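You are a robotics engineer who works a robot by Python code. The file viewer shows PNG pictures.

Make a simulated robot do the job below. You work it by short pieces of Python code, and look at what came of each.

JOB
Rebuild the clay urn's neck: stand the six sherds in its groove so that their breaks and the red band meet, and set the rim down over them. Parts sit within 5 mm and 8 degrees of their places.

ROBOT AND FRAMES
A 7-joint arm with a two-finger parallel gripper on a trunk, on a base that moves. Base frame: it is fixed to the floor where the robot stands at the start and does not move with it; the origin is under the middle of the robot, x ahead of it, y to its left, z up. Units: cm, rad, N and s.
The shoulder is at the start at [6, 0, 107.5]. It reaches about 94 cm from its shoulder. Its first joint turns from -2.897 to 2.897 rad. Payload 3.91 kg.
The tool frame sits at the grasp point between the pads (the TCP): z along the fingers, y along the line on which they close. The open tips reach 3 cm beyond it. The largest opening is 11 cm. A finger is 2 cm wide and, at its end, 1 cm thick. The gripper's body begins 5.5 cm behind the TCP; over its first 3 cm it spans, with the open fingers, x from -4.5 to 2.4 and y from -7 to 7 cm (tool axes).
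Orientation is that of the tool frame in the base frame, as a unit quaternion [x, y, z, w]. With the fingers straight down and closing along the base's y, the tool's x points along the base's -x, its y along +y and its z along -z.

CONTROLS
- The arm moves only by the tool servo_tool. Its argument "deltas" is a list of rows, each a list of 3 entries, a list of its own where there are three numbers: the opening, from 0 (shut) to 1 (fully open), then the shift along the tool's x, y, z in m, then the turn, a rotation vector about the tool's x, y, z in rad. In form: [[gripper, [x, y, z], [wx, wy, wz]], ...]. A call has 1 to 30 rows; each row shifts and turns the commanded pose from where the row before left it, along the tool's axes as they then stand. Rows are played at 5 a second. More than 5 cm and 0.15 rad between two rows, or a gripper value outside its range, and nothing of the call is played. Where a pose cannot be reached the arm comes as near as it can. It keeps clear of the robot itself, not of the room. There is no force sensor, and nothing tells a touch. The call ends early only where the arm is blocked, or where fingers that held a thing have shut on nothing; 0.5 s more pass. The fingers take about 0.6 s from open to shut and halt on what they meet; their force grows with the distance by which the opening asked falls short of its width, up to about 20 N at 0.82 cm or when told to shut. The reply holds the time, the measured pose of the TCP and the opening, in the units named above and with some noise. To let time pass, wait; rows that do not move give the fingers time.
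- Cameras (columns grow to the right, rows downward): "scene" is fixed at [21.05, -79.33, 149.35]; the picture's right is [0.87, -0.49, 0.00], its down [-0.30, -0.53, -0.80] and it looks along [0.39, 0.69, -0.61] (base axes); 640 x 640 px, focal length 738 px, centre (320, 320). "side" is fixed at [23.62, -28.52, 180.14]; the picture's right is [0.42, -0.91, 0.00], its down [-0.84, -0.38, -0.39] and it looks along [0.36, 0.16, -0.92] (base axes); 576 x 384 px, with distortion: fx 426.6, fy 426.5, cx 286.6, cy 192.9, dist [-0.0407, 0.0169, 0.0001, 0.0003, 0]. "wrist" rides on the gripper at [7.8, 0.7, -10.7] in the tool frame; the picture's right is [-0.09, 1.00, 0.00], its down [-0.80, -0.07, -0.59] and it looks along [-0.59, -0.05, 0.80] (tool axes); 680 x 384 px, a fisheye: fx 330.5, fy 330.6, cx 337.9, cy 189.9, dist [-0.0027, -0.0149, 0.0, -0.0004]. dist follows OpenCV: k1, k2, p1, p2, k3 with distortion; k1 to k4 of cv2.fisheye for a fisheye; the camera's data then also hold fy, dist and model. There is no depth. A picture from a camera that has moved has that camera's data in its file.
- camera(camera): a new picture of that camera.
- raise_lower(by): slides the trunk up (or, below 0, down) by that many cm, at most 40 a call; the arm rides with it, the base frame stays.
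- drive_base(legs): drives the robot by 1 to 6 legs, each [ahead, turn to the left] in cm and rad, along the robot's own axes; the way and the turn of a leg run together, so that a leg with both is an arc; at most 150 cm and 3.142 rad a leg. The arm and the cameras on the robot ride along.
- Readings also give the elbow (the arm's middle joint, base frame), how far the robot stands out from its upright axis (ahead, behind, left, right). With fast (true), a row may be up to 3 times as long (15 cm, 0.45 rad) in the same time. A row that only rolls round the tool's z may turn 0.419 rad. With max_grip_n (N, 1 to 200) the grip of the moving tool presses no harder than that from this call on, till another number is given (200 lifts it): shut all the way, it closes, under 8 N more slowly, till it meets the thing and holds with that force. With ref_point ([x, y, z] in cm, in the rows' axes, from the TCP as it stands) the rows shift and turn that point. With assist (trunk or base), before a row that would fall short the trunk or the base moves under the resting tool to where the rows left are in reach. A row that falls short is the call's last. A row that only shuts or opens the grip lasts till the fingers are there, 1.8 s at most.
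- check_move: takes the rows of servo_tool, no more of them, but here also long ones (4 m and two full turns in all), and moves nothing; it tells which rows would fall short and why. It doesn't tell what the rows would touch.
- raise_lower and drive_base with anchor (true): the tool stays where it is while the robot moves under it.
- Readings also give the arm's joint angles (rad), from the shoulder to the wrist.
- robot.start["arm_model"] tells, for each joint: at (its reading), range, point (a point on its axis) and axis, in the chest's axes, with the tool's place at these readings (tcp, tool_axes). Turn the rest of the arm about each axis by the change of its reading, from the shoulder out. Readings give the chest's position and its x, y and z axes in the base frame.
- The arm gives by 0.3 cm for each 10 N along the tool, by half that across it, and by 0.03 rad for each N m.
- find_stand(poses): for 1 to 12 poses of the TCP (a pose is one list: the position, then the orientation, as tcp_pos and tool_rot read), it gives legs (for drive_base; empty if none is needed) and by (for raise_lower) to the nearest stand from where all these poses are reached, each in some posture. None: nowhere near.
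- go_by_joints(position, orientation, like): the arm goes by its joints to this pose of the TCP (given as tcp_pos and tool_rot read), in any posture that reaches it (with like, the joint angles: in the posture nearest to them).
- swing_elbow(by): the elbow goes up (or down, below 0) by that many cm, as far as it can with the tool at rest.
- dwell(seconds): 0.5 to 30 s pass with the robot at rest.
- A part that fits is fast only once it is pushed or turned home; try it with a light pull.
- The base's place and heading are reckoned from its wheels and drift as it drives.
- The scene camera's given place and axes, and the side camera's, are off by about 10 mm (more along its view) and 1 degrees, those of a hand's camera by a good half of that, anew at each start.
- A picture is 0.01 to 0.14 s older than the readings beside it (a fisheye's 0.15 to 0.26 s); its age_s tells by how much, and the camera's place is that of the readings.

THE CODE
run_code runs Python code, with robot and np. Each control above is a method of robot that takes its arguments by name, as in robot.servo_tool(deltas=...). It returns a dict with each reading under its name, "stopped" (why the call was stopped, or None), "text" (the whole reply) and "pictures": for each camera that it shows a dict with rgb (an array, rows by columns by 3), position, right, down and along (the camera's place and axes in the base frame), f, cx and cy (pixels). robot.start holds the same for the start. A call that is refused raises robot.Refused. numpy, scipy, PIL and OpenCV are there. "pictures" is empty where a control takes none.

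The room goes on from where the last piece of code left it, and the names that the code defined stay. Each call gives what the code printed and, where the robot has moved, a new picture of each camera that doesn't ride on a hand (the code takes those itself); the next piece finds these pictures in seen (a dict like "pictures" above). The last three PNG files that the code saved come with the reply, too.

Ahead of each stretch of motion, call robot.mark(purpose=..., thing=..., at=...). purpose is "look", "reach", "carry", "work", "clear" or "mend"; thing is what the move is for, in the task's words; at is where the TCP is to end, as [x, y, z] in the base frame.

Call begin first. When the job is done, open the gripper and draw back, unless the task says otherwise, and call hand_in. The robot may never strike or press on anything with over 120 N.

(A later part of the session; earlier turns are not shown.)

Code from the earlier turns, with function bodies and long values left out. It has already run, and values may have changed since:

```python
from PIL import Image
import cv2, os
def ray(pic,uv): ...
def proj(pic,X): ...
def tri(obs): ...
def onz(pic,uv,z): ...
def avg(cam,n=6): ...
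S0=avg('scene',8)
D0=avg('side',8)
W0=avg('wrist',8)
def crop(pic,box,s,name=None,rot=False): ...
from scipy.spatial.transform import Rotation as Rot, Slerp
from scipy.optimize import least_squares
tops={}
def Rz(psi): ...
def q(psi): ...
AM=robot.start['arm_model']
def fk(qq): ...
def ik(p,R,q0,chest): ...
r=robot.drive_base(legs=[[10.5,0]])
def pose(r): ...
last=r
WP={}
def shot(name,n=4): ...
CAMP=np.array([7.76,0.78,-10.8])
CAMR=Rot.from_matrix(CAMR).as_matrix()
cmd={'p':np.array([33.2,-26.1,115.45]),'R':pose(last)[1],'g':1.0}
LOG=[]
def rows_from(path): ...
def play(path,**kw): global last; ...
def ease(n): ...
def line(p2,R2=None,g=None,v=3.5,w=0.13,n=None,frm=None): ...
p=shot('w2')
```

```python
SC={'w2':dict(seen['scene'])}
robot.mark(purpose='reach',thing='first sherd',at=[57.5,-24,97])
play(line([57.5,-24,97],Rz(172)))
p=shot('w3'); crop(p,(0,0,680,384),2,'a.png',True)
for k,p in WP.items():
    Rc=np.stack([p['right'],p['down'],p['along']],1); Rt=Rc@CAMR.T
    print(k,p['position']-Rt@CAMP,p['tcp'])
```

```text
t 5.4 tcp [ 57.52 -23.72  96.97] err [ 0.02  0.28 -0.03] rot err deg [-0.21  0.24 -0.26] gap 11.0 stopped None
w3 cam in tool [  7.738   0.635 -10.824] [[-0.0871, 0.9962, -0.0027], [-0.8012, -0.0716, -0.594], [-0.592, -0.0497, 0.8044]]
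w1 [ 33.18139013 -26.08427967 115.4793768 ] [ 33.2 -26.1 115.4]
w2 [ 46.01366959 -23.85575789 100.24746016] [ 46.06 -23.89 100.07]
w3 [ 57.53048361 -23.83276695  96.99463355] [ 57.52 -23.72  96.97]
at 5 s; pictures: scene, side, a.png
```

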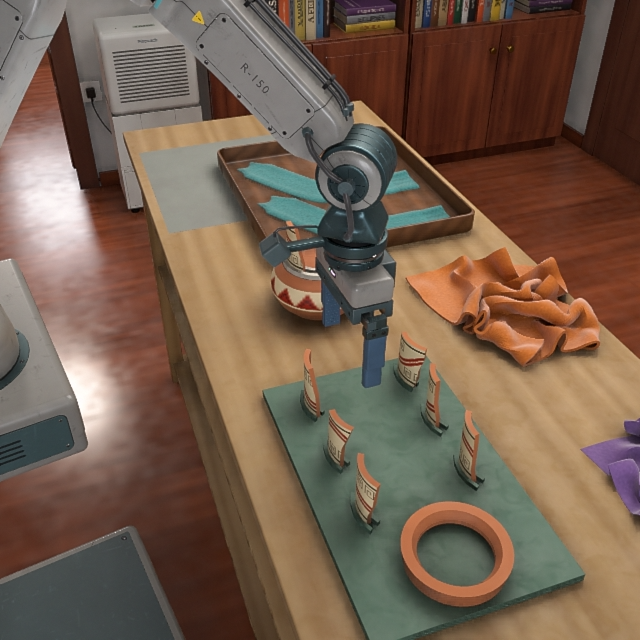

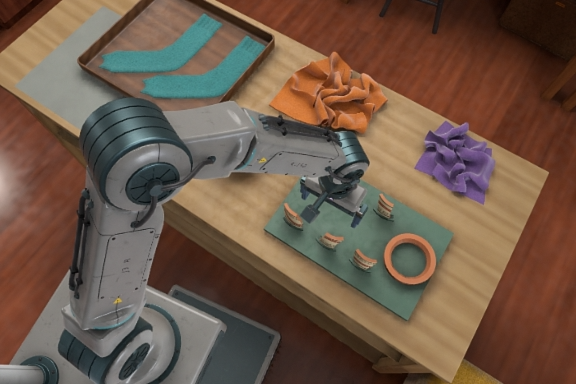

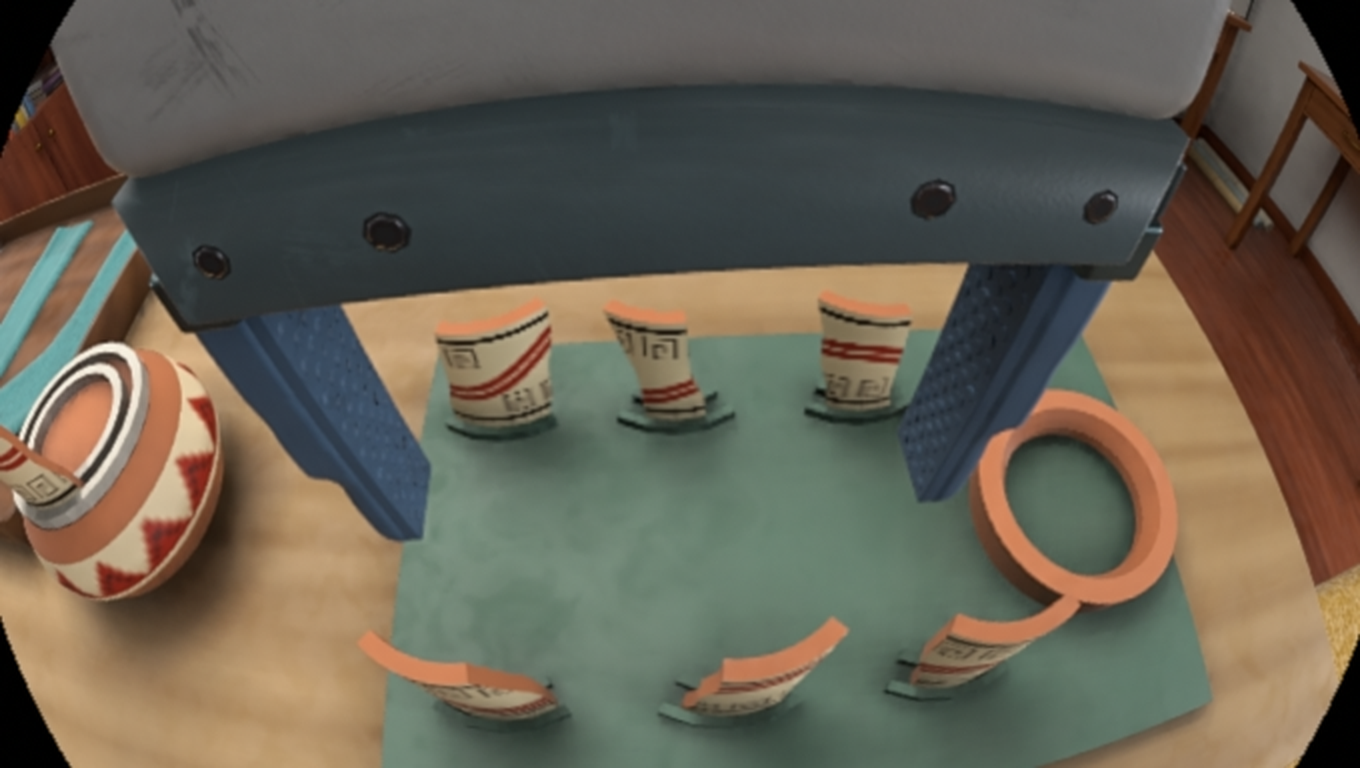

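```python
SC['w3']=dict(seen['scene'])
crop(WP['w3'],(215,155,475,245),5,'a.png',True)
crop(WP['w3'],(130,10,510,95),4,'b.png',True)
crop(WP['w2'],(210,110,475,200),5,'c.png',True)
```

```text
at 5 s; pictures: a.png, b.png, c.png
```

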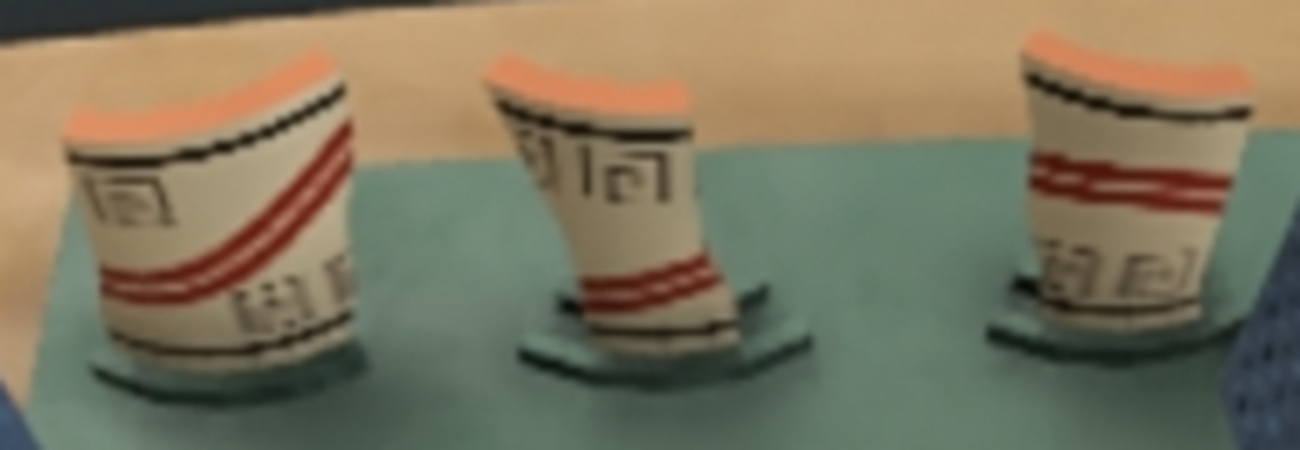

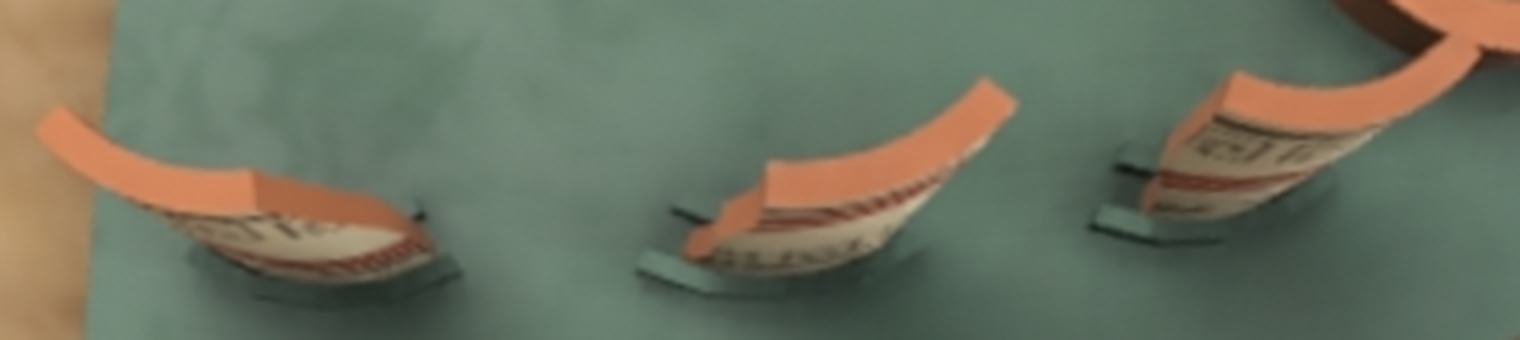

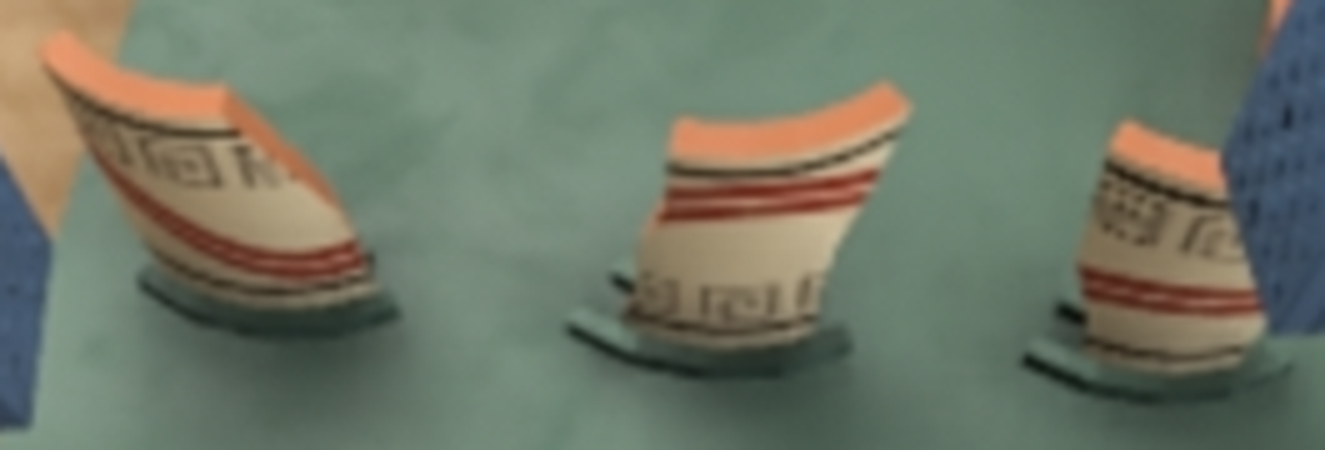

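```python
def cv(box,s,rot,pts):
    out={}
    for k,(X,Y) in pts.items():
        out[k]=np.array([box[2]-X/s-.5,box[3]-Y/s-.5]) if rot else np.array([box[0]+X/s-.5,box[1]+Y/s-.5])
    return out
OBS=[]
def addc(view,box,s,rot,d):
    for n,l in d.items():
        for k,uv in cv(box,s,rot,{k:x for k,x in zip(('OL','IL','OR','IR'),l) if x}).items(): OBS.append((view,n,k,uv))
addc('w3',(215,155,475,245),5,True,{'D':[(64,136),(75,108),(341,67),(322,47)],'E':[(484,76),(502,53),(692,112),(688,83)],'F':[(1020,52),(1036,28),(1254,89),(1246,64)]})
addc('w3',(130,10,510,95),4,True,{'A':[(34,131),(61,103),(255,211),(252,170)],'B':[(766,207),(769,161),(1019,103),(987,76)],'C':[(1223,108),(1237,70),(1481,50),None]})
addc('w2',(210,110,475,200),5,True,{'A':[(40,54),(62,29),(228,118),(226,86)],'B':[(671,152),(677,119),(912,104),(890,81)],'C':[(1111,147),(1127,119),None,None]})
addc('S',(385,325,495,495),7,False,{'D':[(114,52),(146,46),(283,180),(298,160)],'E':[(315,270),(351,268),(360,398),(387,385)],'F':[(567,597),(604,600),(632,775),(661,762)]})
addc('S',(280,320,520,560),4,False,{'A':[(105,116),(124,119),(113,196),(130,190)],'B':[(196,361),(216,357),(285,442),(296,429)],'C':[(311,534),(335,535),(388,670),(402,657)]})
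addc('S',(275,213,365,290),12,False,{'X':[(130,100),(186,94),(245,205),(280,180)]})
addc('D',(275,155,405,280),8,False,{'D':[(338,65),(352,47),(503,108),(496,88)],'E':[(560,162),(580,152),(645,247),(657,228)],'F':[(835,318),(857,309),(943,415),(951,394)],'A':[(72,390),(95,383),(165,492),(177,472)],'B':[(400,635),(416,618),(552,677),(547,655)],'C':[(642,762),(664,750),(815,863),(815,840)]})
addc('D',(200,105,275,175),13,False,{'X':[(208,340),(238,315),(352,395),None]})
PAR={};PRI={}
def par(k,v,sd=None):
    PAR[k]=np.atleast_1d(np.array(v,float))
    if sd is not None: PRI[k]=(PAR[k].copy(),np.broadcast_to(np.array(sd,float),PAR[k].shape).copy())
par('mount',np.zeros(6),[.5]*3+[.01]*3);par('cS',np.zeros(6),[1.5]*3+[.02]*3);par('cD',np.zeros(6),[1.5]*3+[.02]*3)
for k in WP: par('v'+k,np.zeros(6),[.05]*3+[.002]*3)
par('R',[4.6,4.0]);par('zt',86.8);par('zu',93.5)
for n in 'ABCDEF': par(n,[tops[n][0]+4.3,tops[n][1],155,205])
par('X',[69.4,7,165,200])
def toolpose(k):
    p=WP[k];Rc=np.stack([p['right'],p['down'],p['along']],1);Rt=Rot.from_matrix(Rc@CAMR.T)
    t=p['position']-Rt.as_matrix()@CAMP
    R=Rot.concatenate([Rt,Rot.from_matrix(p['R'])]).mean().as_matrix()
    return (t+p['tcp'])/2,R
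TP={}
def tool(k,Q):
    if k not in TP: TP[k]=toolpose(k)
    t,R=TP[k];v=Q.get('v'+k,np.zeros(6));return t+v[:3],Rot.from_rotvec(v[3:]).as_matrix()@R
def cam(k,Q=None):
    Q=Q or PAR
    if k in('S','D'):
        p=dict(S0 if k=='S' else D0);c=Q['c'+k];Rc=Rot.from_rotvec(c[3:]).as_matrix()@np.stack([p['right'],p['down'],p['along']],1);pos=p['position']+c[:3]
    else:
        if k=='T': p=dict(W0);t,R=np.zeros(3),np.eye(3)
        else: p=dict(WP[k]);t,R=tool(k,Q)
        m=Q['mount'];pos=t+R@(CAMP+m[:3]);Rc=R@Rot.from_rotvec(m[3:]).as_matrix()@CAMR
    p['position']=pos;p['right'],p['down'],p['along']=Rc.T;return p
def cyl(c,r,a,z):
    a=np.radians(a);r,a,z=np.broadcast_arrays(r,a,z);return np.stack([c[0]+r*np.cos(a),c[1]+r*np.sin(a),z],-1)
def ztop(n,Q): return Q['zt'][0] if n in list('ABCDEF') else Q['zu'][0]
def corner(n,k,Q): return cyl(Q[n],Q['R'][0 if k[0]=='O' else 1],Q[n][2 if k[1]=='L' else 3],ztop(n,Q))
EDG=[] # (view, fn(Q)->pts, uv, normal, sd)
PTS=[] # (view, fn(Q)->pt, uv, sd)
def resid(Q):
    C={};res=[]
    def c(v):
        if v not in C: C[v]=cam(v,Q)
        return C[v]
    for v,n,k,uv in OBS: res.append((proj(c(v),corner(n,k,Q))[0]-uv)/.5)
    for v,f,uv,sd in PTS: res.append(((proj(c(v),f(Q))-uv)/sd).ravel())
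    for e in EDG: res.append(((proj(c(e[0]),e[1](Q))-e[2])*e[3]).sum(1)/e[4])
    for k,(m,sd) in PRI.items(): res.append((Q[k]-m)/sd)
    return np.concatenate(res)
def solve(keys=None,show=True,fun=None):
    keys=keys or list(PAR);sz=np.cumsum([0]+[len(PAR[k]) for k in keys]);fun=fun or resid
    def un(x):
        Q=dict(PAR);Q.update({k:x[sz[i]:sz[i+1]] for i,k in enumerate(keys)});return Q
    s=least_squares(lambda x:fun(un(x)),np.concatenate([PAR[k] for k in keys]),loss='soft_l1',x_scale='jac',max_nfev=25)
    PAR.update(un(s.x));sd=np.sqrt(np.diag(np.linalg.pinv(s.jac.T@s.jac)))
    print('rms',np.sqrt(np.mean(s.fun**2)).round(3),len(s.fun))
    if show:
        for i,k in enumerate(keys):
            if show is True or k in show: print(k,PAR[k].round(3),'+-',sd[sz[i]:sz[i+1]].round(3))
np.set_printoptions(suppress=True,linewidth=170)
solve()
print(proj(cam('T'),[[1,5.5,3],[-1,5.5,3],[1,-5.5,3],[-1,-5.5,3]]))
crop(WP['w3'],(440,95,600,245),6,'a.png');crop(WP['w3'],(110,120,250,260),6,'b.png');crop(WP['w3'],(560,75,680,225),7,'c.png',True)
```

```text
rms 0.528 212
mount [-0.167 -0.05   0.08  -0.003 -0.007 -0.008] +- [0.462 0.463 0.474 0.004 0.005 0.007]
cS [ 0.652 -0.663  0.665  0.002  0.001  0.004] +- [0.594 0.543 0.719 0.005 0.004 0.008]
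cD [-0.087  0.388  0.022 -0.     0.002 -0.012] +- [0.866 0.933 0.837 0.009 0.009 0.008]
vw1 [-0. -0. -0.  0. -0. -0.] +- [0.05  0.05  0.05  0.002 0.002 0.002]
vw2 [ 0.006  0.015  0.013  0.001 -0.    -0.001] +- [0.049 0.051 0.048 0.002 0.002 0.002]
vw3 [-0.007 -0.015 -0.014 -0.001  0.     0.001] +- [0.049 0.05  0.048 0.002 0.002 0.002]
R [5.662 4.994] +- [0.287 0.286]
zt [87.44] +- [0.544]
zu [94.383] +- [0.547]
A [ 60.77  -16.531 133.433 176.701] +- [0.582 0.531 1.351 1.354]
B [ 59.255 -25.491 165.308 210.04 ] +- [0.562 0.468 1.382 1.407]
C [ 57.738 -35.071 143.323 199.568] +- [0.543 0.433 1.717 1.703]
D [ 75.307 -17.575 159.021 211.781] +- [0.648 0.539 1.738 1.701]
E [ 73.694 -26.792 136.161 173.926] +- [0.591 0.509 1.453 1.376]
F [ 72.175 -36.147 134.176 178.63 ] +- [0.567 0.475 1.477 1.493]
X [ 70.123   6.968 166.129 195.831] +- [0.732 0.723 2.271 1.867]
[[449.33225797 120.23411406]
 [445.71491586 156.35110018]
 [220.00424818 137.31762016]
 [229.989634   171.34828754]]
at 5 s; pictures: a.png, b.png, c.png
```

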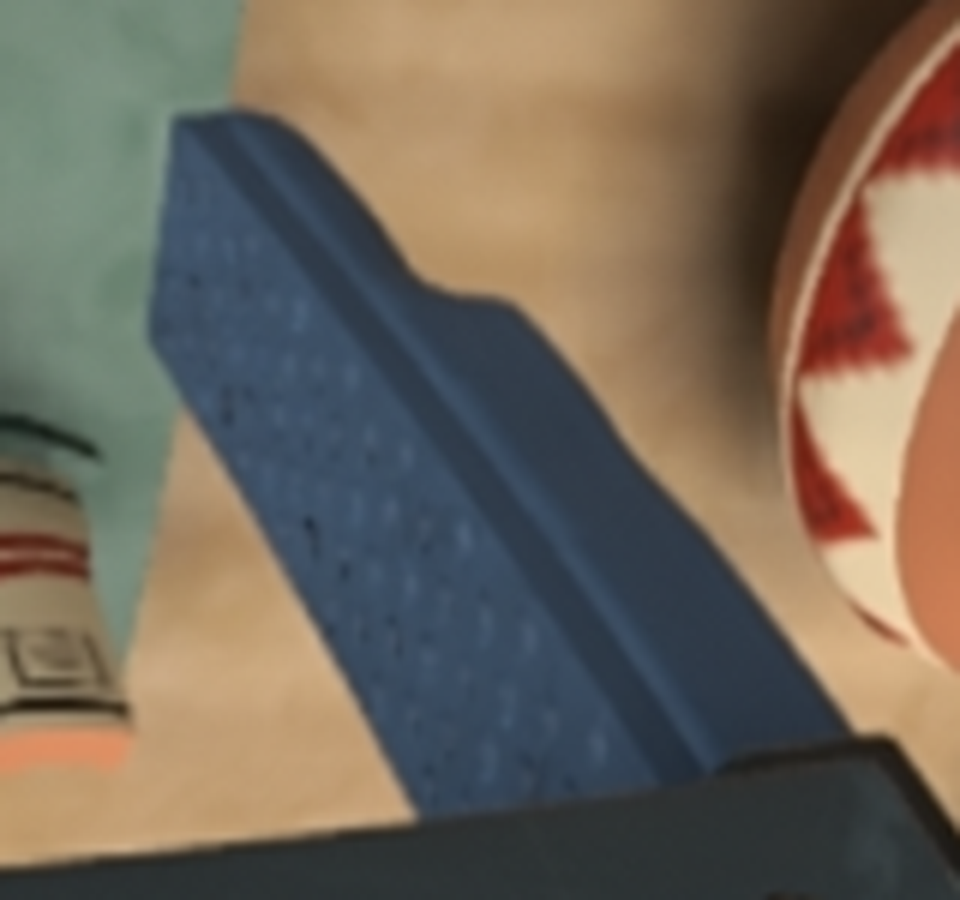

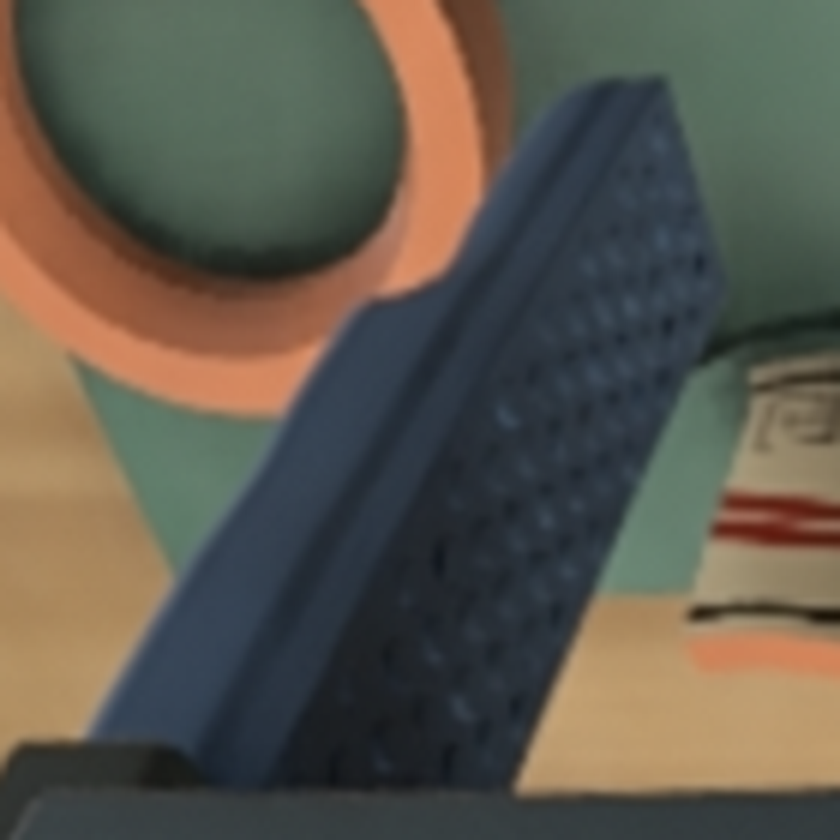

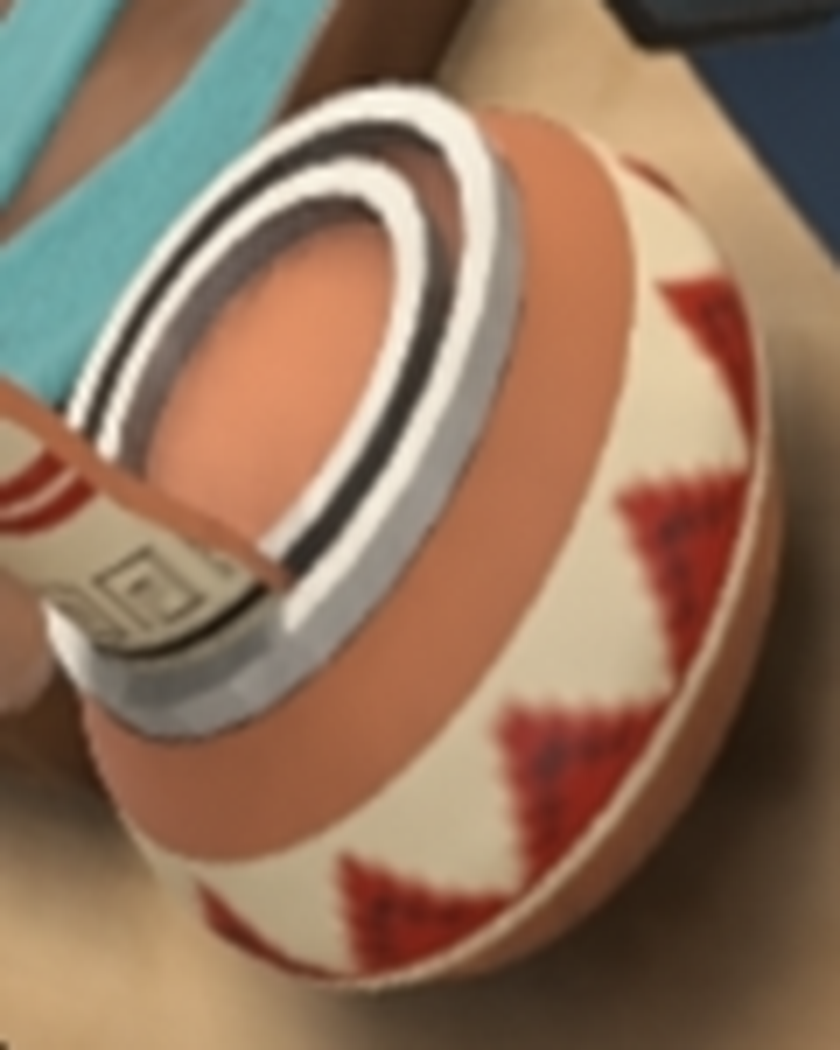

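```python
from scipy.ndimage import map_coordinates
from PIL import ImageDraw
par('fing',[1,5.5,3],[.05,.05,.1])
PTS.append(('T',lambda Q:np.array([[1,1,1],[-1,1,1],[1,-1,1],[-1,-1,1]])*Q['fing'],np.array([(468.3,114),(464,150.5),(220.7,131.8),(230.7,169)]),1.))
PRI['R']=(np.array([5.,4.35]),np.array([.15,.15]))
solve(show=['mount','fing','R','zt','zu','X','cS','cD'])
def overlay(view,box,s,curves,name=None,rot=False,img=None,pts=None):
    c=cam(view);im=crop(img if img is not None else c,box,s);d=ImageDraw.Draw(im)
    for cu in curves:
        X,col=cu if isinstance(cu,tuple) else (cu,(0,255,255))
        uv=(proj(c,X)+.5-box[:2])*s;d.line([tuple(x) for x in uv],fill=col,width=1)
    if pts is not None:
        for u in (pts+.5-box[:2])*s: d.ellipse([u[0]-1.5,u[1]-1.5,u[0]+1.5,u[1]+1.5],fill=(0,0,255))
    if rot: im=im.rotate(180)
    if name: im.save(name)
    return im
def fingers(t,R,gap):
    out=[]
    for sg in (1,-1):
        y=sg*gap/2;y2=y+sg
        for L in ([[1,y,-3],[1,y,3],[-1,y,3],[-1,y,-3]],[[1,y,3],[1,y2,3],[-1,y2,3],[-1,y,3]]): out.append((np.array(L)@R.T+t,(255,255,0)))
    return out
def hcat(ims,name):
    im=Image.new('RGB',(sum(i.width for i in ims),max(i.height for i in ims)));x=0
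    for i in ims: im.paste(i,(x,0));x+=i.width
    if name: im.save(name)
    return im
hcat([overlay('S',(215,300,315,410),7,fingers(*tool('w2',PAR),11),img=SC['w2']),overlay('S',(305,290,405,400),7,fingers(*tool('w3',PAR),11),img=SC['w3'])],'a.png')
```

```text
rms 0.585 225
mount [-0.903 -0.535  0.965 -0.002 -0.007 -0.002] +- [0.104 0.079 0.184 0.004 0.005 0.004]
cS [ 1.182 -0.62  -0.399  0.001  0.001 -0.002] +- [0.457 0.495 0.588 0.005 0.004 0.005]
cD [ 0.661  0.152 -1.38  -0.002  0.002 -0.018] +- [0.836 0.882 0.771 0.009 0.01  0.005]
R [5.137 4.472] +- [0.132 0.132]
zt [86.721] +- [0.246]
zu [93.583] +- [0.278]
X [ 70.307   6.059 164.377 197.067] +- [0.307 0.338 2.178 1.686]
fing [0.977 5.527 2.975] +- [0.03  0.059 0.104]
at 5 s; pictures: a.png
```

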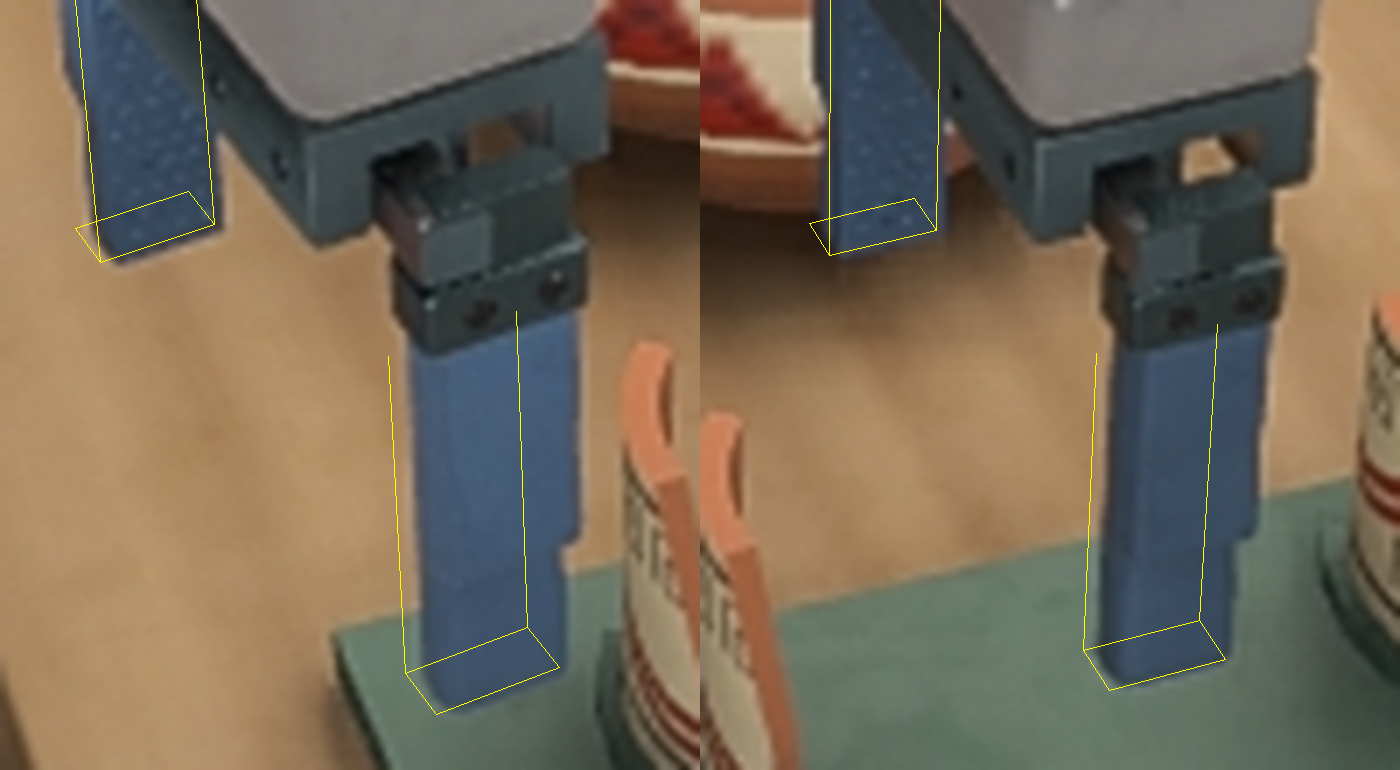

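```python
def feat(p,mode):
    f=p['rgbf'] if 'rgbf' in p else p['rgb'].astype(np.float32)
    if mode=='or': return [2*(f[...,0]-f[...,1]),.6*f.mean(2)]
    if mode=='rg': return [2*(f[...,0]-f[...,1])]
    if mode=='b': return [f[...,2]]
    return [f[...,0],f[...,1],f[...,2]]
def occl(p):
    f=p['rgb'].astype(int);m=((f[...,2]>f[...,0]+8)&(f[...,2]>=f[...,1]-2)).astype(np.uint8)
    m=cv2.morphologyEx(m,cv2.MORPH_OPEN,np.ones((5,5),np.uint8))
    if p.get('model')=='fisheye': m[255:]=1
    return cv2.dilate(m,np.ones((7,7),np.uint8))
def edges(view,fn,mode='or',rng=1.8,sd=.35,sign=0,thr=8,tag=None,img=None,keep=None):
    c=cam(view);p=img if img is not None else c;uv=proj(c,fn(PAR));t=np.gradient(uv,axis=0);t/=np.linalg.norm(t,axis=1,keepdims=True)+1e-9;nr=np.stack([-t[:,1],t[:,0]],1)
    s=np.arange(-rng-.6,rng+.61,.1);F=feat(p,mode);oc=occl(p);H,Wd=oc.shape
    G=0
    for f in F:
        pr=0
        for dt in (-.7,0,.7):
            q_=uv[:,None]+nr[:,None]*s[None,:,None]+t[:,None]*dt
            pr=pr+map_coordinates(f,[q_[...,1],q_[...,0]],order=1,mode='nearest')/3
        g=(pr[:,12:]-pr[:,:-12])/1.2
        G=G+(np.maximum(g*sign,0)**2 if sign else g**2)
    ss=s[6:-6];G=np.sqrt(G);i=G.argmax(1);mx=G.max(1)
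    w=np.maximum(G-.6*mx[:,None],0)*(np.abs(ss[None]-ss[i][:,None])<1.2);off=(w*ss).sum(1)/(w.sum(1)+1e-9)
    ok=(mx>thr)&(i>1)&(i<len(ss)-2)&(uv[:,0]>4)&(uv[:,0]<Wd-5)&(uv[:,1]>4)&(uv[:,1]<H-5)
    ok&=oc[np.clip(uv[:,1].round().astype(int),0,H-1),np.clip(uv[:,0].round().astype(int),0,Wd-1)]==0
    if keep is not None: ok&=keep
    if ok.sum()<1: return None
    sp=np.median(np.linalg.norm(np.diff(uv,axis=0),axis=1))
    return (view,(lambda Q,fn=fn,ok=ok:fn(Q)[ok]),(uv+nr*off[:,None])[ok],nr[ok],sd*max(1,np.sqrt(3/sp)),tag)
def topfns(n):
    u=np.linspace(.08,.92,12);w=np.linspace(.25,.75,3)
    return [(lambda Q:cyl(Q[n],Q['R'][0],Q[n][2]+(Q[n][3]-Q[n][2])*u,ztop(n,Q)),'rg'),(lambda Q:cyl(Q[n],Q['R'][1],Q[n][2]+(Q[n][3]-Q[n][2])*u,ztop(n,Q)),'or'),
            (lambda Q:cyl(Q[n],Q['R'][0]*w+Q['R'][1]*(1-w),Q[n][2],ztop(n,Q)),'or'),(lambda Q:cyl(Q[n],Q['R'][0]*w+Q['R'][1]*(1-w),Q[n][3],ztop(n,Q)),'or')]
def topcurve(n,Q=None):
    Q=Q or PAR;a=np.linspace(Q[n][2],Q[n][3],15);z=ztop(n,Q)
    return np.r_[cyl(Q[n],Q['R'][0],a,z),cyl(Q[n],Q['R'][1],a[::-1],z),cyl(Q[n],Q['R'][0],a[:1],z)]
def settops(view,names,rng=1.8):
    global EDG
    for n in names:
        EDG[:]=[e for e in EDG if e[5]!=(view,n)]
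        for fn,mode in topfns(n):
            e=edges(view,fn,mode,rng,tag=(view,n))
            if e: EDG.append(e)
PRI['R']=(np.array([5.,4.35]),np.array([.5,.5]))
for it in range(2):
    for v,ns in [('w1','ABC'),('w2','ABC'),('w3','ABCDEF'),('S','ABCDEFX'),('D','ABCDEF')]: settops(v,ns)
    solve(show=it==1)
aa=np.linspace(0,360,91)
X=PAR['X']
for v,box,s,nm in [('S',(275,213,365,290),12,'a.png'),('w3',(560,75,680,225),7,'b.png'),('D',(200,105,275,175),13,'c.png')]:
    overlay(v,box,s,[topcurve('X')]+[cyl(X,r_,aa,86.7) for r_ in (3.6,4.2,5.1,5.75)],nm,rot=v[0]=='w')
```

```text
rms 0.546 920
rms 0.585 932
mount [-0.881 -0.591  0.974 -0.005 -0.009 -0.003] +- [0.091 0.046 0.181 0.002 0.003 0.003]
cS [ 0.851 -0.823 -0.26   0.001 -0.001 -0.002] +- [0.299 0.294 0.376 0.003 0.002 0.004]
cD [ 0.633 -0.094 -1.018  0.001  0.003 -0.017] +- [0.558 0.652 0.52  0.006 0.006 0.004]
vw1 [ 0.012  0.004  0.011  0.001 -0.001 -0.001] +- [0.05  0.047 0.05  0.002 0.002 0.001]
vw2 [-0.017 -0.004 -0.005 -0.     0.001 -0.   ] +- [0.043 0.039 0.041 0.002 0.002 0.001]
vw3 [ 0.003  0.001 -0.005 -0.     0.     0.001] +- [0.046 0.044 0.043 0.002 0.002 0.002]
R [5.085 4.356] +- [0.062 0.062]
zt [86.644] +- [0.212]
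zu [93.612] +- [0.232]
A [ 60.866 -16.898 129.901 179.317] +- [0.135 0.072 0.445 0.441]
B [ 59.254 -26.191 161.575 212.187] +- [0.127 0.059 0.447 0.448]
C [ 57.623 -35.516 138.707 203.453] +- [0.128 0.077 0.496 0.587]
D [ 75.279 -18.34  154.743 214.895] +- [0.185 0.102 0.606 0.576]
E [ 73.701 -27.247 132.757 175.361] +- [0.173 0.104 0.607 0.569]
F [ 72.092 -36.54  130.401 180.752] +- [0.171 0.116 0.546 0.581]
X [ 70.279   6.23  163.898 197.204] +- [0.23  0.244 1.688 1.452]
fing [0.978 5.528 2.977] +- [0.03  0.059 0.103]
at 5 s; pictures: a.png, b.png, c.png
```

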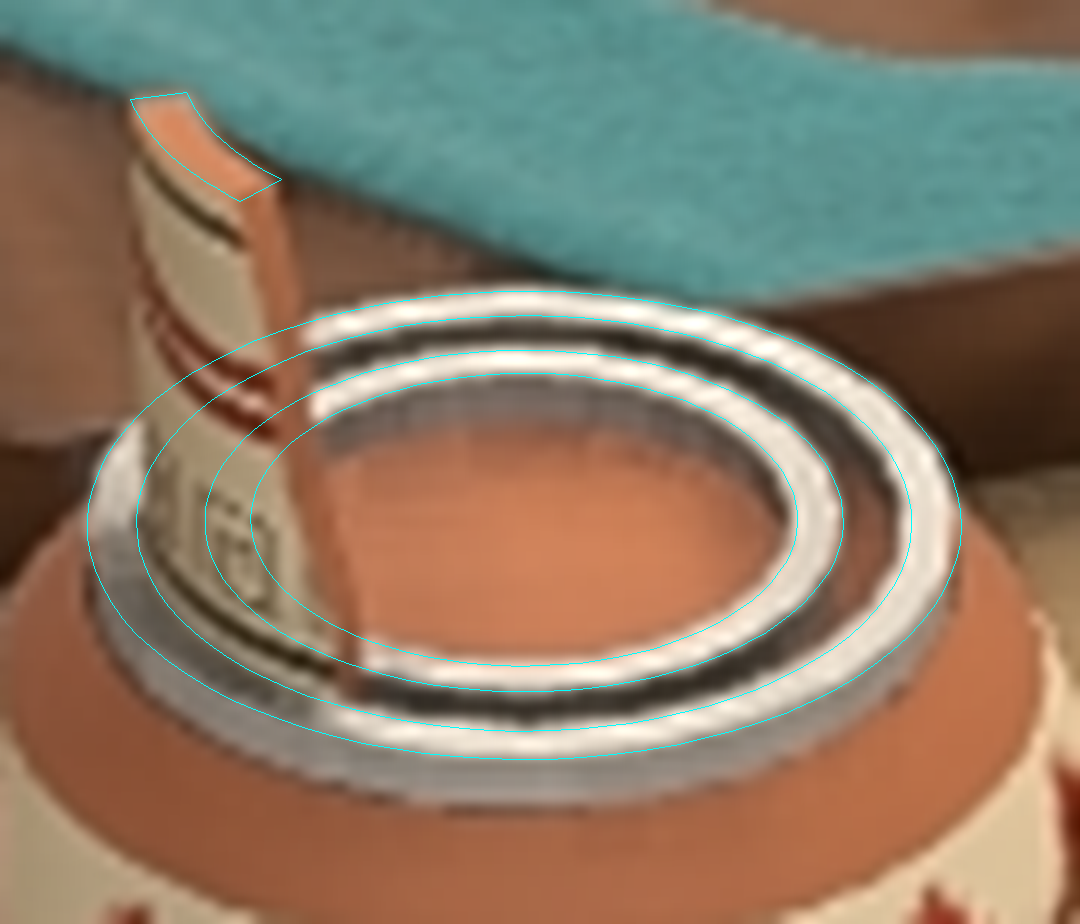

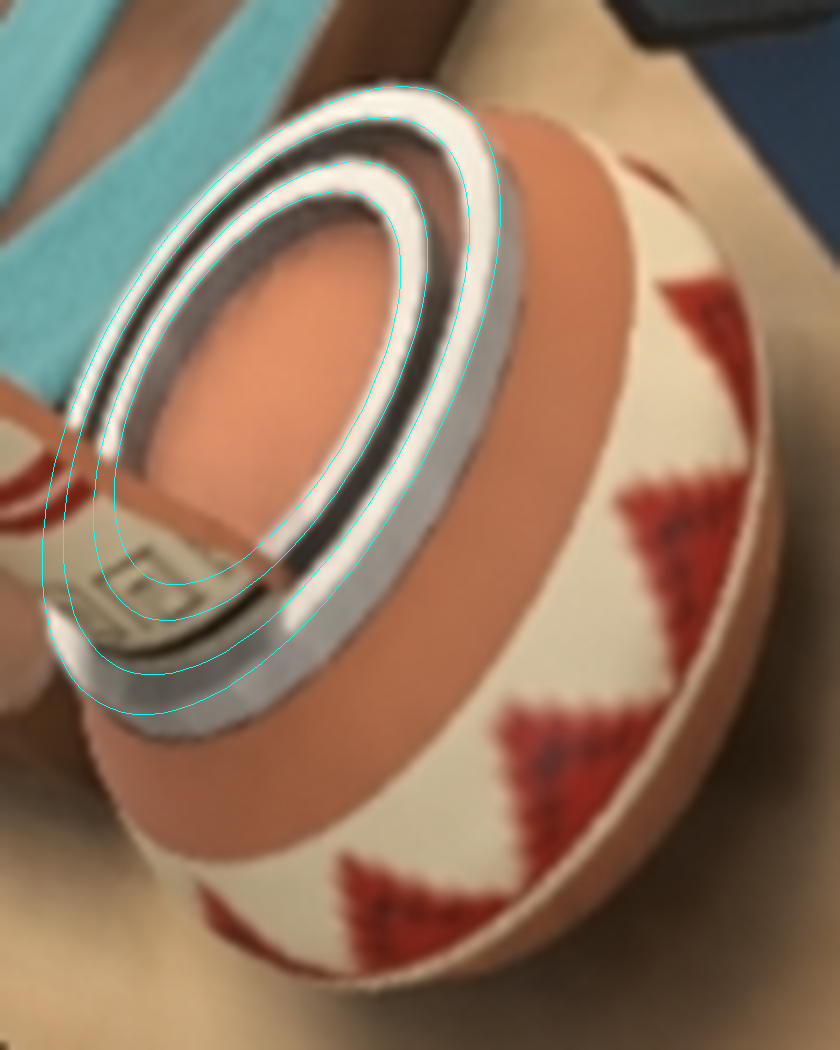

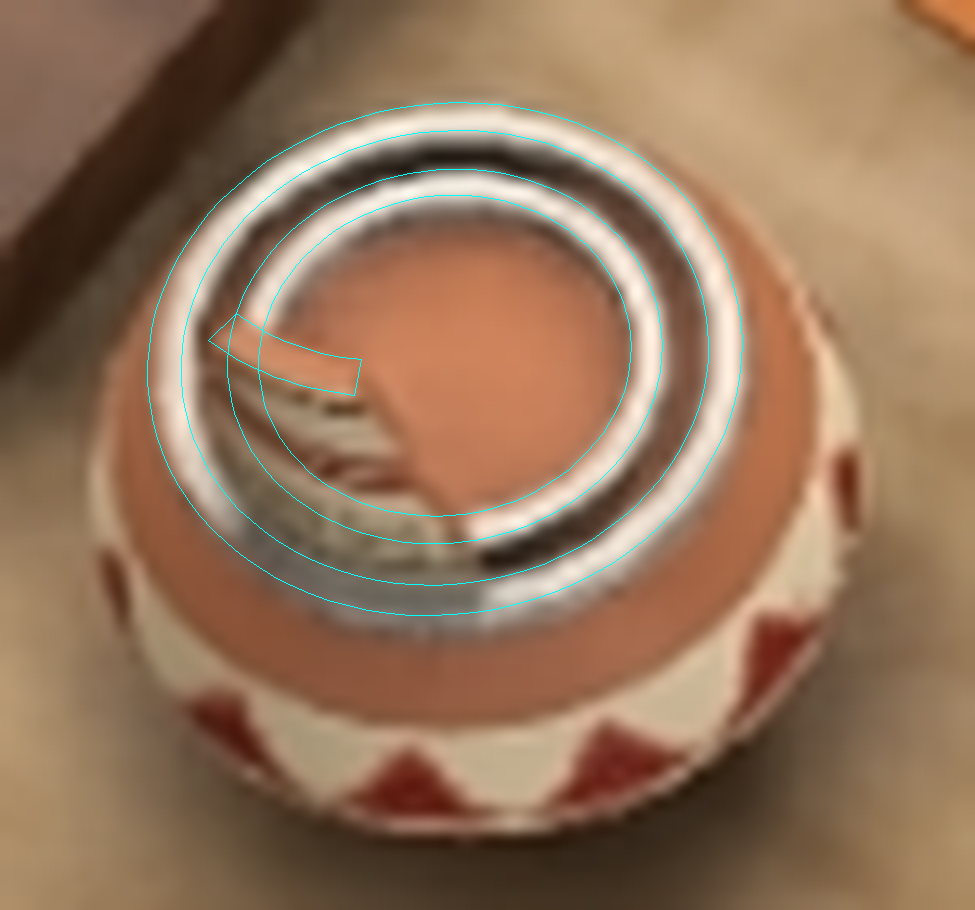

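```python
par('gr',[3.6,4.2,5.1,5.75],.3);par('gz',[86.7,86.6],1.)
PLACED=['X']
def hidden(view,Xs,names=None,marg=9):
    # is the sight line blocked by a standing sherd on the urn (rough)
    c=cam(view)['position'];U=PAR['X'];out=np.zeros(len(Xs),bool)
    for s in np.linspace(0.0,16,120):
        d=c-Xs;Pn=Xs+d/np.linalg.norm(d,axis=1,keepdims=True)*s
        rr=np.hypot(Pn[:,0]-U[0],Pn[:,1]-U[1]);an=np.degrees(np.arctan2(Pn[:,1]-U[1],Pn[:,0]-U[0]));dz=PAR['zu'][0]-Pn[:,2]
        for n in names or PLACED:
            lo=PAR[n][2]-marg-dz*3;hi=PAR[n][3]+marg+dz*3
            out|=(rr>4.1)&(rr<5.3)&(dz>-.3)&((an-lo)%360<hi-lo)
    return out
def ringfn(i,a): return lambda Q:cyl(Q['X'],Q['gr'][i],a,Q['gz'][0 if i in(0,3) else 1])
def setrings(view,rng=1.8,mask=None):
    EDG[:]=[e for e in EDG if e[5]!=(view,'ring')]
    a=np.arange(0,360,8.)
    for i in range(4):
        fn=ringfn(i,a);keep=~hidden(view,fn(PAR))
        if mask: keep&=mask(proj(cam(view),fn(PAR)))
        e=edges(view,fn,'b',rng,sign=1 if i%2==0 else -1,thr=20,tag=(view,'ring'),keep=keep)
        if e: EDG.append(e)
for it in range(2):
    for v in('S','D','w3'): setrings(v)
    solve(show=['mount','R','zt','zu','X','gr','gz'])
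print([(e[0],len(e[2])) for e in EDG if e[5][1]=='ring'])
def unroll(view,n,a0,a1,img=None,r=None,ppc=45,H=8.2):
    c=cam(view);r=r or PAR['R'][0];a=np.arange(a0,a1,np.degrees(1/ppc/5));z=ztop(n,PAR)+.4-np.arange(0,H+.4,1/ppc)
    A,Z=np.meshgrid(a,z);uv=proj(c,cyl(PAR[n],r,A,Z).reshape(-1,3)).reshape(A.shape+(2,)).astype(np.float32)
    im=Image.fromarray(cv2.remap((img or c)['rgb'],uv[...,0],uv[...,1],cv2.INTER_CUBIC));d=ImageDraw.Draw(im)
    for t in range(int(np.ceil(a0/10)*10),int(a1),10):
        x=np.radians(t-a0)*5*ppc;d.text((x-8,0),str(t),fill=(255,255,255))
        for k in range(9): y=(.4+k)*ppc;d.ellipse([x-1,y-1,x+1,y+1],fill=(0,255,255))
    d.text((3,im.height-14),n+' '+view,fill=(255,255,0));return im
def vcat(ims,name):
    im=Image.new('RGB',(max(i.width for i in ims),sum(i.height for i in ims)));y=0
    for i in ims: im.paste(i,(0,y));y+=i.height
    if name: im.save(name)
    return im
vcat([hcat([unroll('S','X',140,230),unroll('w2','A',120,210),unroll('w3','E',120,200),unroll('w1','C',125,215)],None),hcat([unroll('w3','D',135,225),unroll('w2','B',135,222),unroll('w3','F',115,195),unroll('D','X',135,230)],None)],'a.png')
print({n:(PAR[n][3]-PAR[n][2]).round(1) for n in 'XABCDEF'},sum(PAR[n][3]-PAR[n][2] for n in 'XABCDEF'))
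```

```text
rms 0.569 1296
mount [-0.889 -0.584  0.985 -0.005 -0.009 -0.003] +- [0.085 0.043 0.172 0.002 0.002 0.003]
R [5.016 4.286] +- [0.044 0.042]
zt [86.622] +- [0.2]
zu [93.693] +- [0.202]
X [ 70.112   6.057 162.755 197.061] +- [0.198 0.164 1.241 1.083]
gr [3.545 4.21  5.013 5.7  ] +- [0.021 0.023 0.027 0.029]
gz [86.858 86.856] +- [0.207 0.207]
rms 0.563 1296
mount [-0.887 -0.583  0.987 -0.005 -0.009 -0.002] +- [0.085 0.043 0.172 0.002 0.002 0.003]
R [5.018 4.289] +- [0.044 0.042]
zt [86.623] +- [0.2]
zu [93.686] +- [0.201]
X [ 70.135   6.065 162.69  196.997] +- [0.198 0.164 1.238 1.079]
gr [3.544 4.211 5.009 5.7  ] +- [0.021 0.023 0.027 0.029]
gz [86.85  86.853] +- [0.206 0.206]
[('S', 29), ('S', 28), ('S', 27), ('S', 35), ('D', 29), ('D', 29), ('D', 29), ('D', 41), ('w3', 28), ('w3', 27), ('w3', 26), ('w3', 30)]
{'X': np.float64(34.3), 'A': np.float64(50.1), 'B': np.float64(51.4), 'C': np.float64(65.7), 'D': np.float64(61.0), 'E': np.float64(43.2), 'F': np.float64(51.1)} 356.74950654603145
at 5 s; pictures: a.png
```

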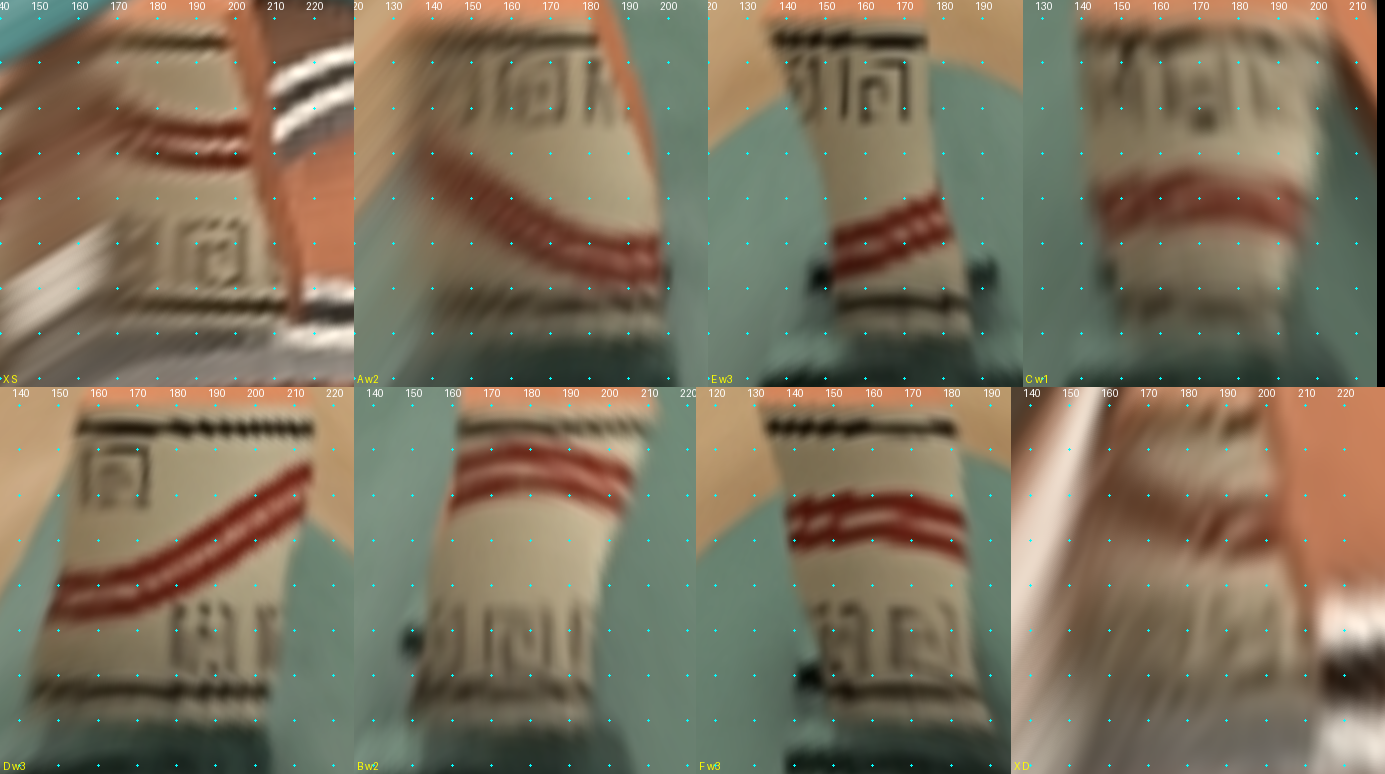

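```python
def rebase(k=None):
    if k: cmd['p'],cmd['R']=tool(k,PAR)
    else: cmd['p'],cmd['R']=pose(last)
GA={'F':160,'A':157,'E':160,'B':181,'D':183,'C':171}
SG={'F':-1,'A':-1,'E':-1,'B':1,'D':1,'C':1}
def rgrip(): return (PAR['R'][0]+np.sqrt(PAR['R'][1]**2-1))/2
def gpose(n,dz=0): return cyl(PAR[n],rgrip(),GA[n],PAR['zt'][0]+dz),Rz(GA[n]+90*SG[n])
def newview(k,n=4):
    p=shot(k,n);par('v'+k,np.zeros(6),[.05]*3+[.002]*3);return p
rebase('w3')
p,R=gpose('F',5.0)
robot.mark(purpose='reach',thing='first sherd',at=[float(x) for x in gpose('F')[0]])
path=line(p,R,2.8/11,w=.14)
print(len(path),robot.check_move(deltas=rows_from(path))['text'])
play(path);print(last['text'])
newview('f1');SC['f1']=avg('scene',3)
overlay('f1',(0,0,680,384),2,[topcurve(n) for n in 'ABCDEF']+fingers(*tool('f1',PAR),last['finger_gap']),'a.png',True)
```

```text
20 every row is in reach
t 9.7 tcp [ 67.64 -35.14  91.51] err [-0.08 -0.19 -0.11] rot err deg [-0.    0.    0.21] gap 2.77 stopped None
time: 9.7
tcp_pos: [67.64, -35.14, 91.51]
tool_rot: [0.818, 0.575, 0.0, 0.0]
finger_gap: 2.77
joint angles: [0.183, 1.0, -0.761, 1.328, 0.716, 1.091, 0.88]
elbow: [49.1, -8.34, 125.8]
joints allow a turn about the tool's z of: [2.269, -4.887]
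trunk travel left (down, up): [-52.0, 9.0]
robot x, y, heading: [10.79, -0.29, -0.002]
stands out: [63.1, 25.0, 25.8, 40.8]
chest position: [10.44, -0.08, 107.44]
chest axes: [[1.0, 0.0012, 0.0], [-0.0012, 1.0, 0.0], [0.0, 0.0, 1.0]]
f1 cam in tool [  7.891   0.753 -10.74 ] [[-0.089, 0.996, 0.0011], [-0.8021, -0.0711, -0.593], [-0.5905, -0.0536, 0.8052]]
at 10 s; pictures: scene, side, a.png
```

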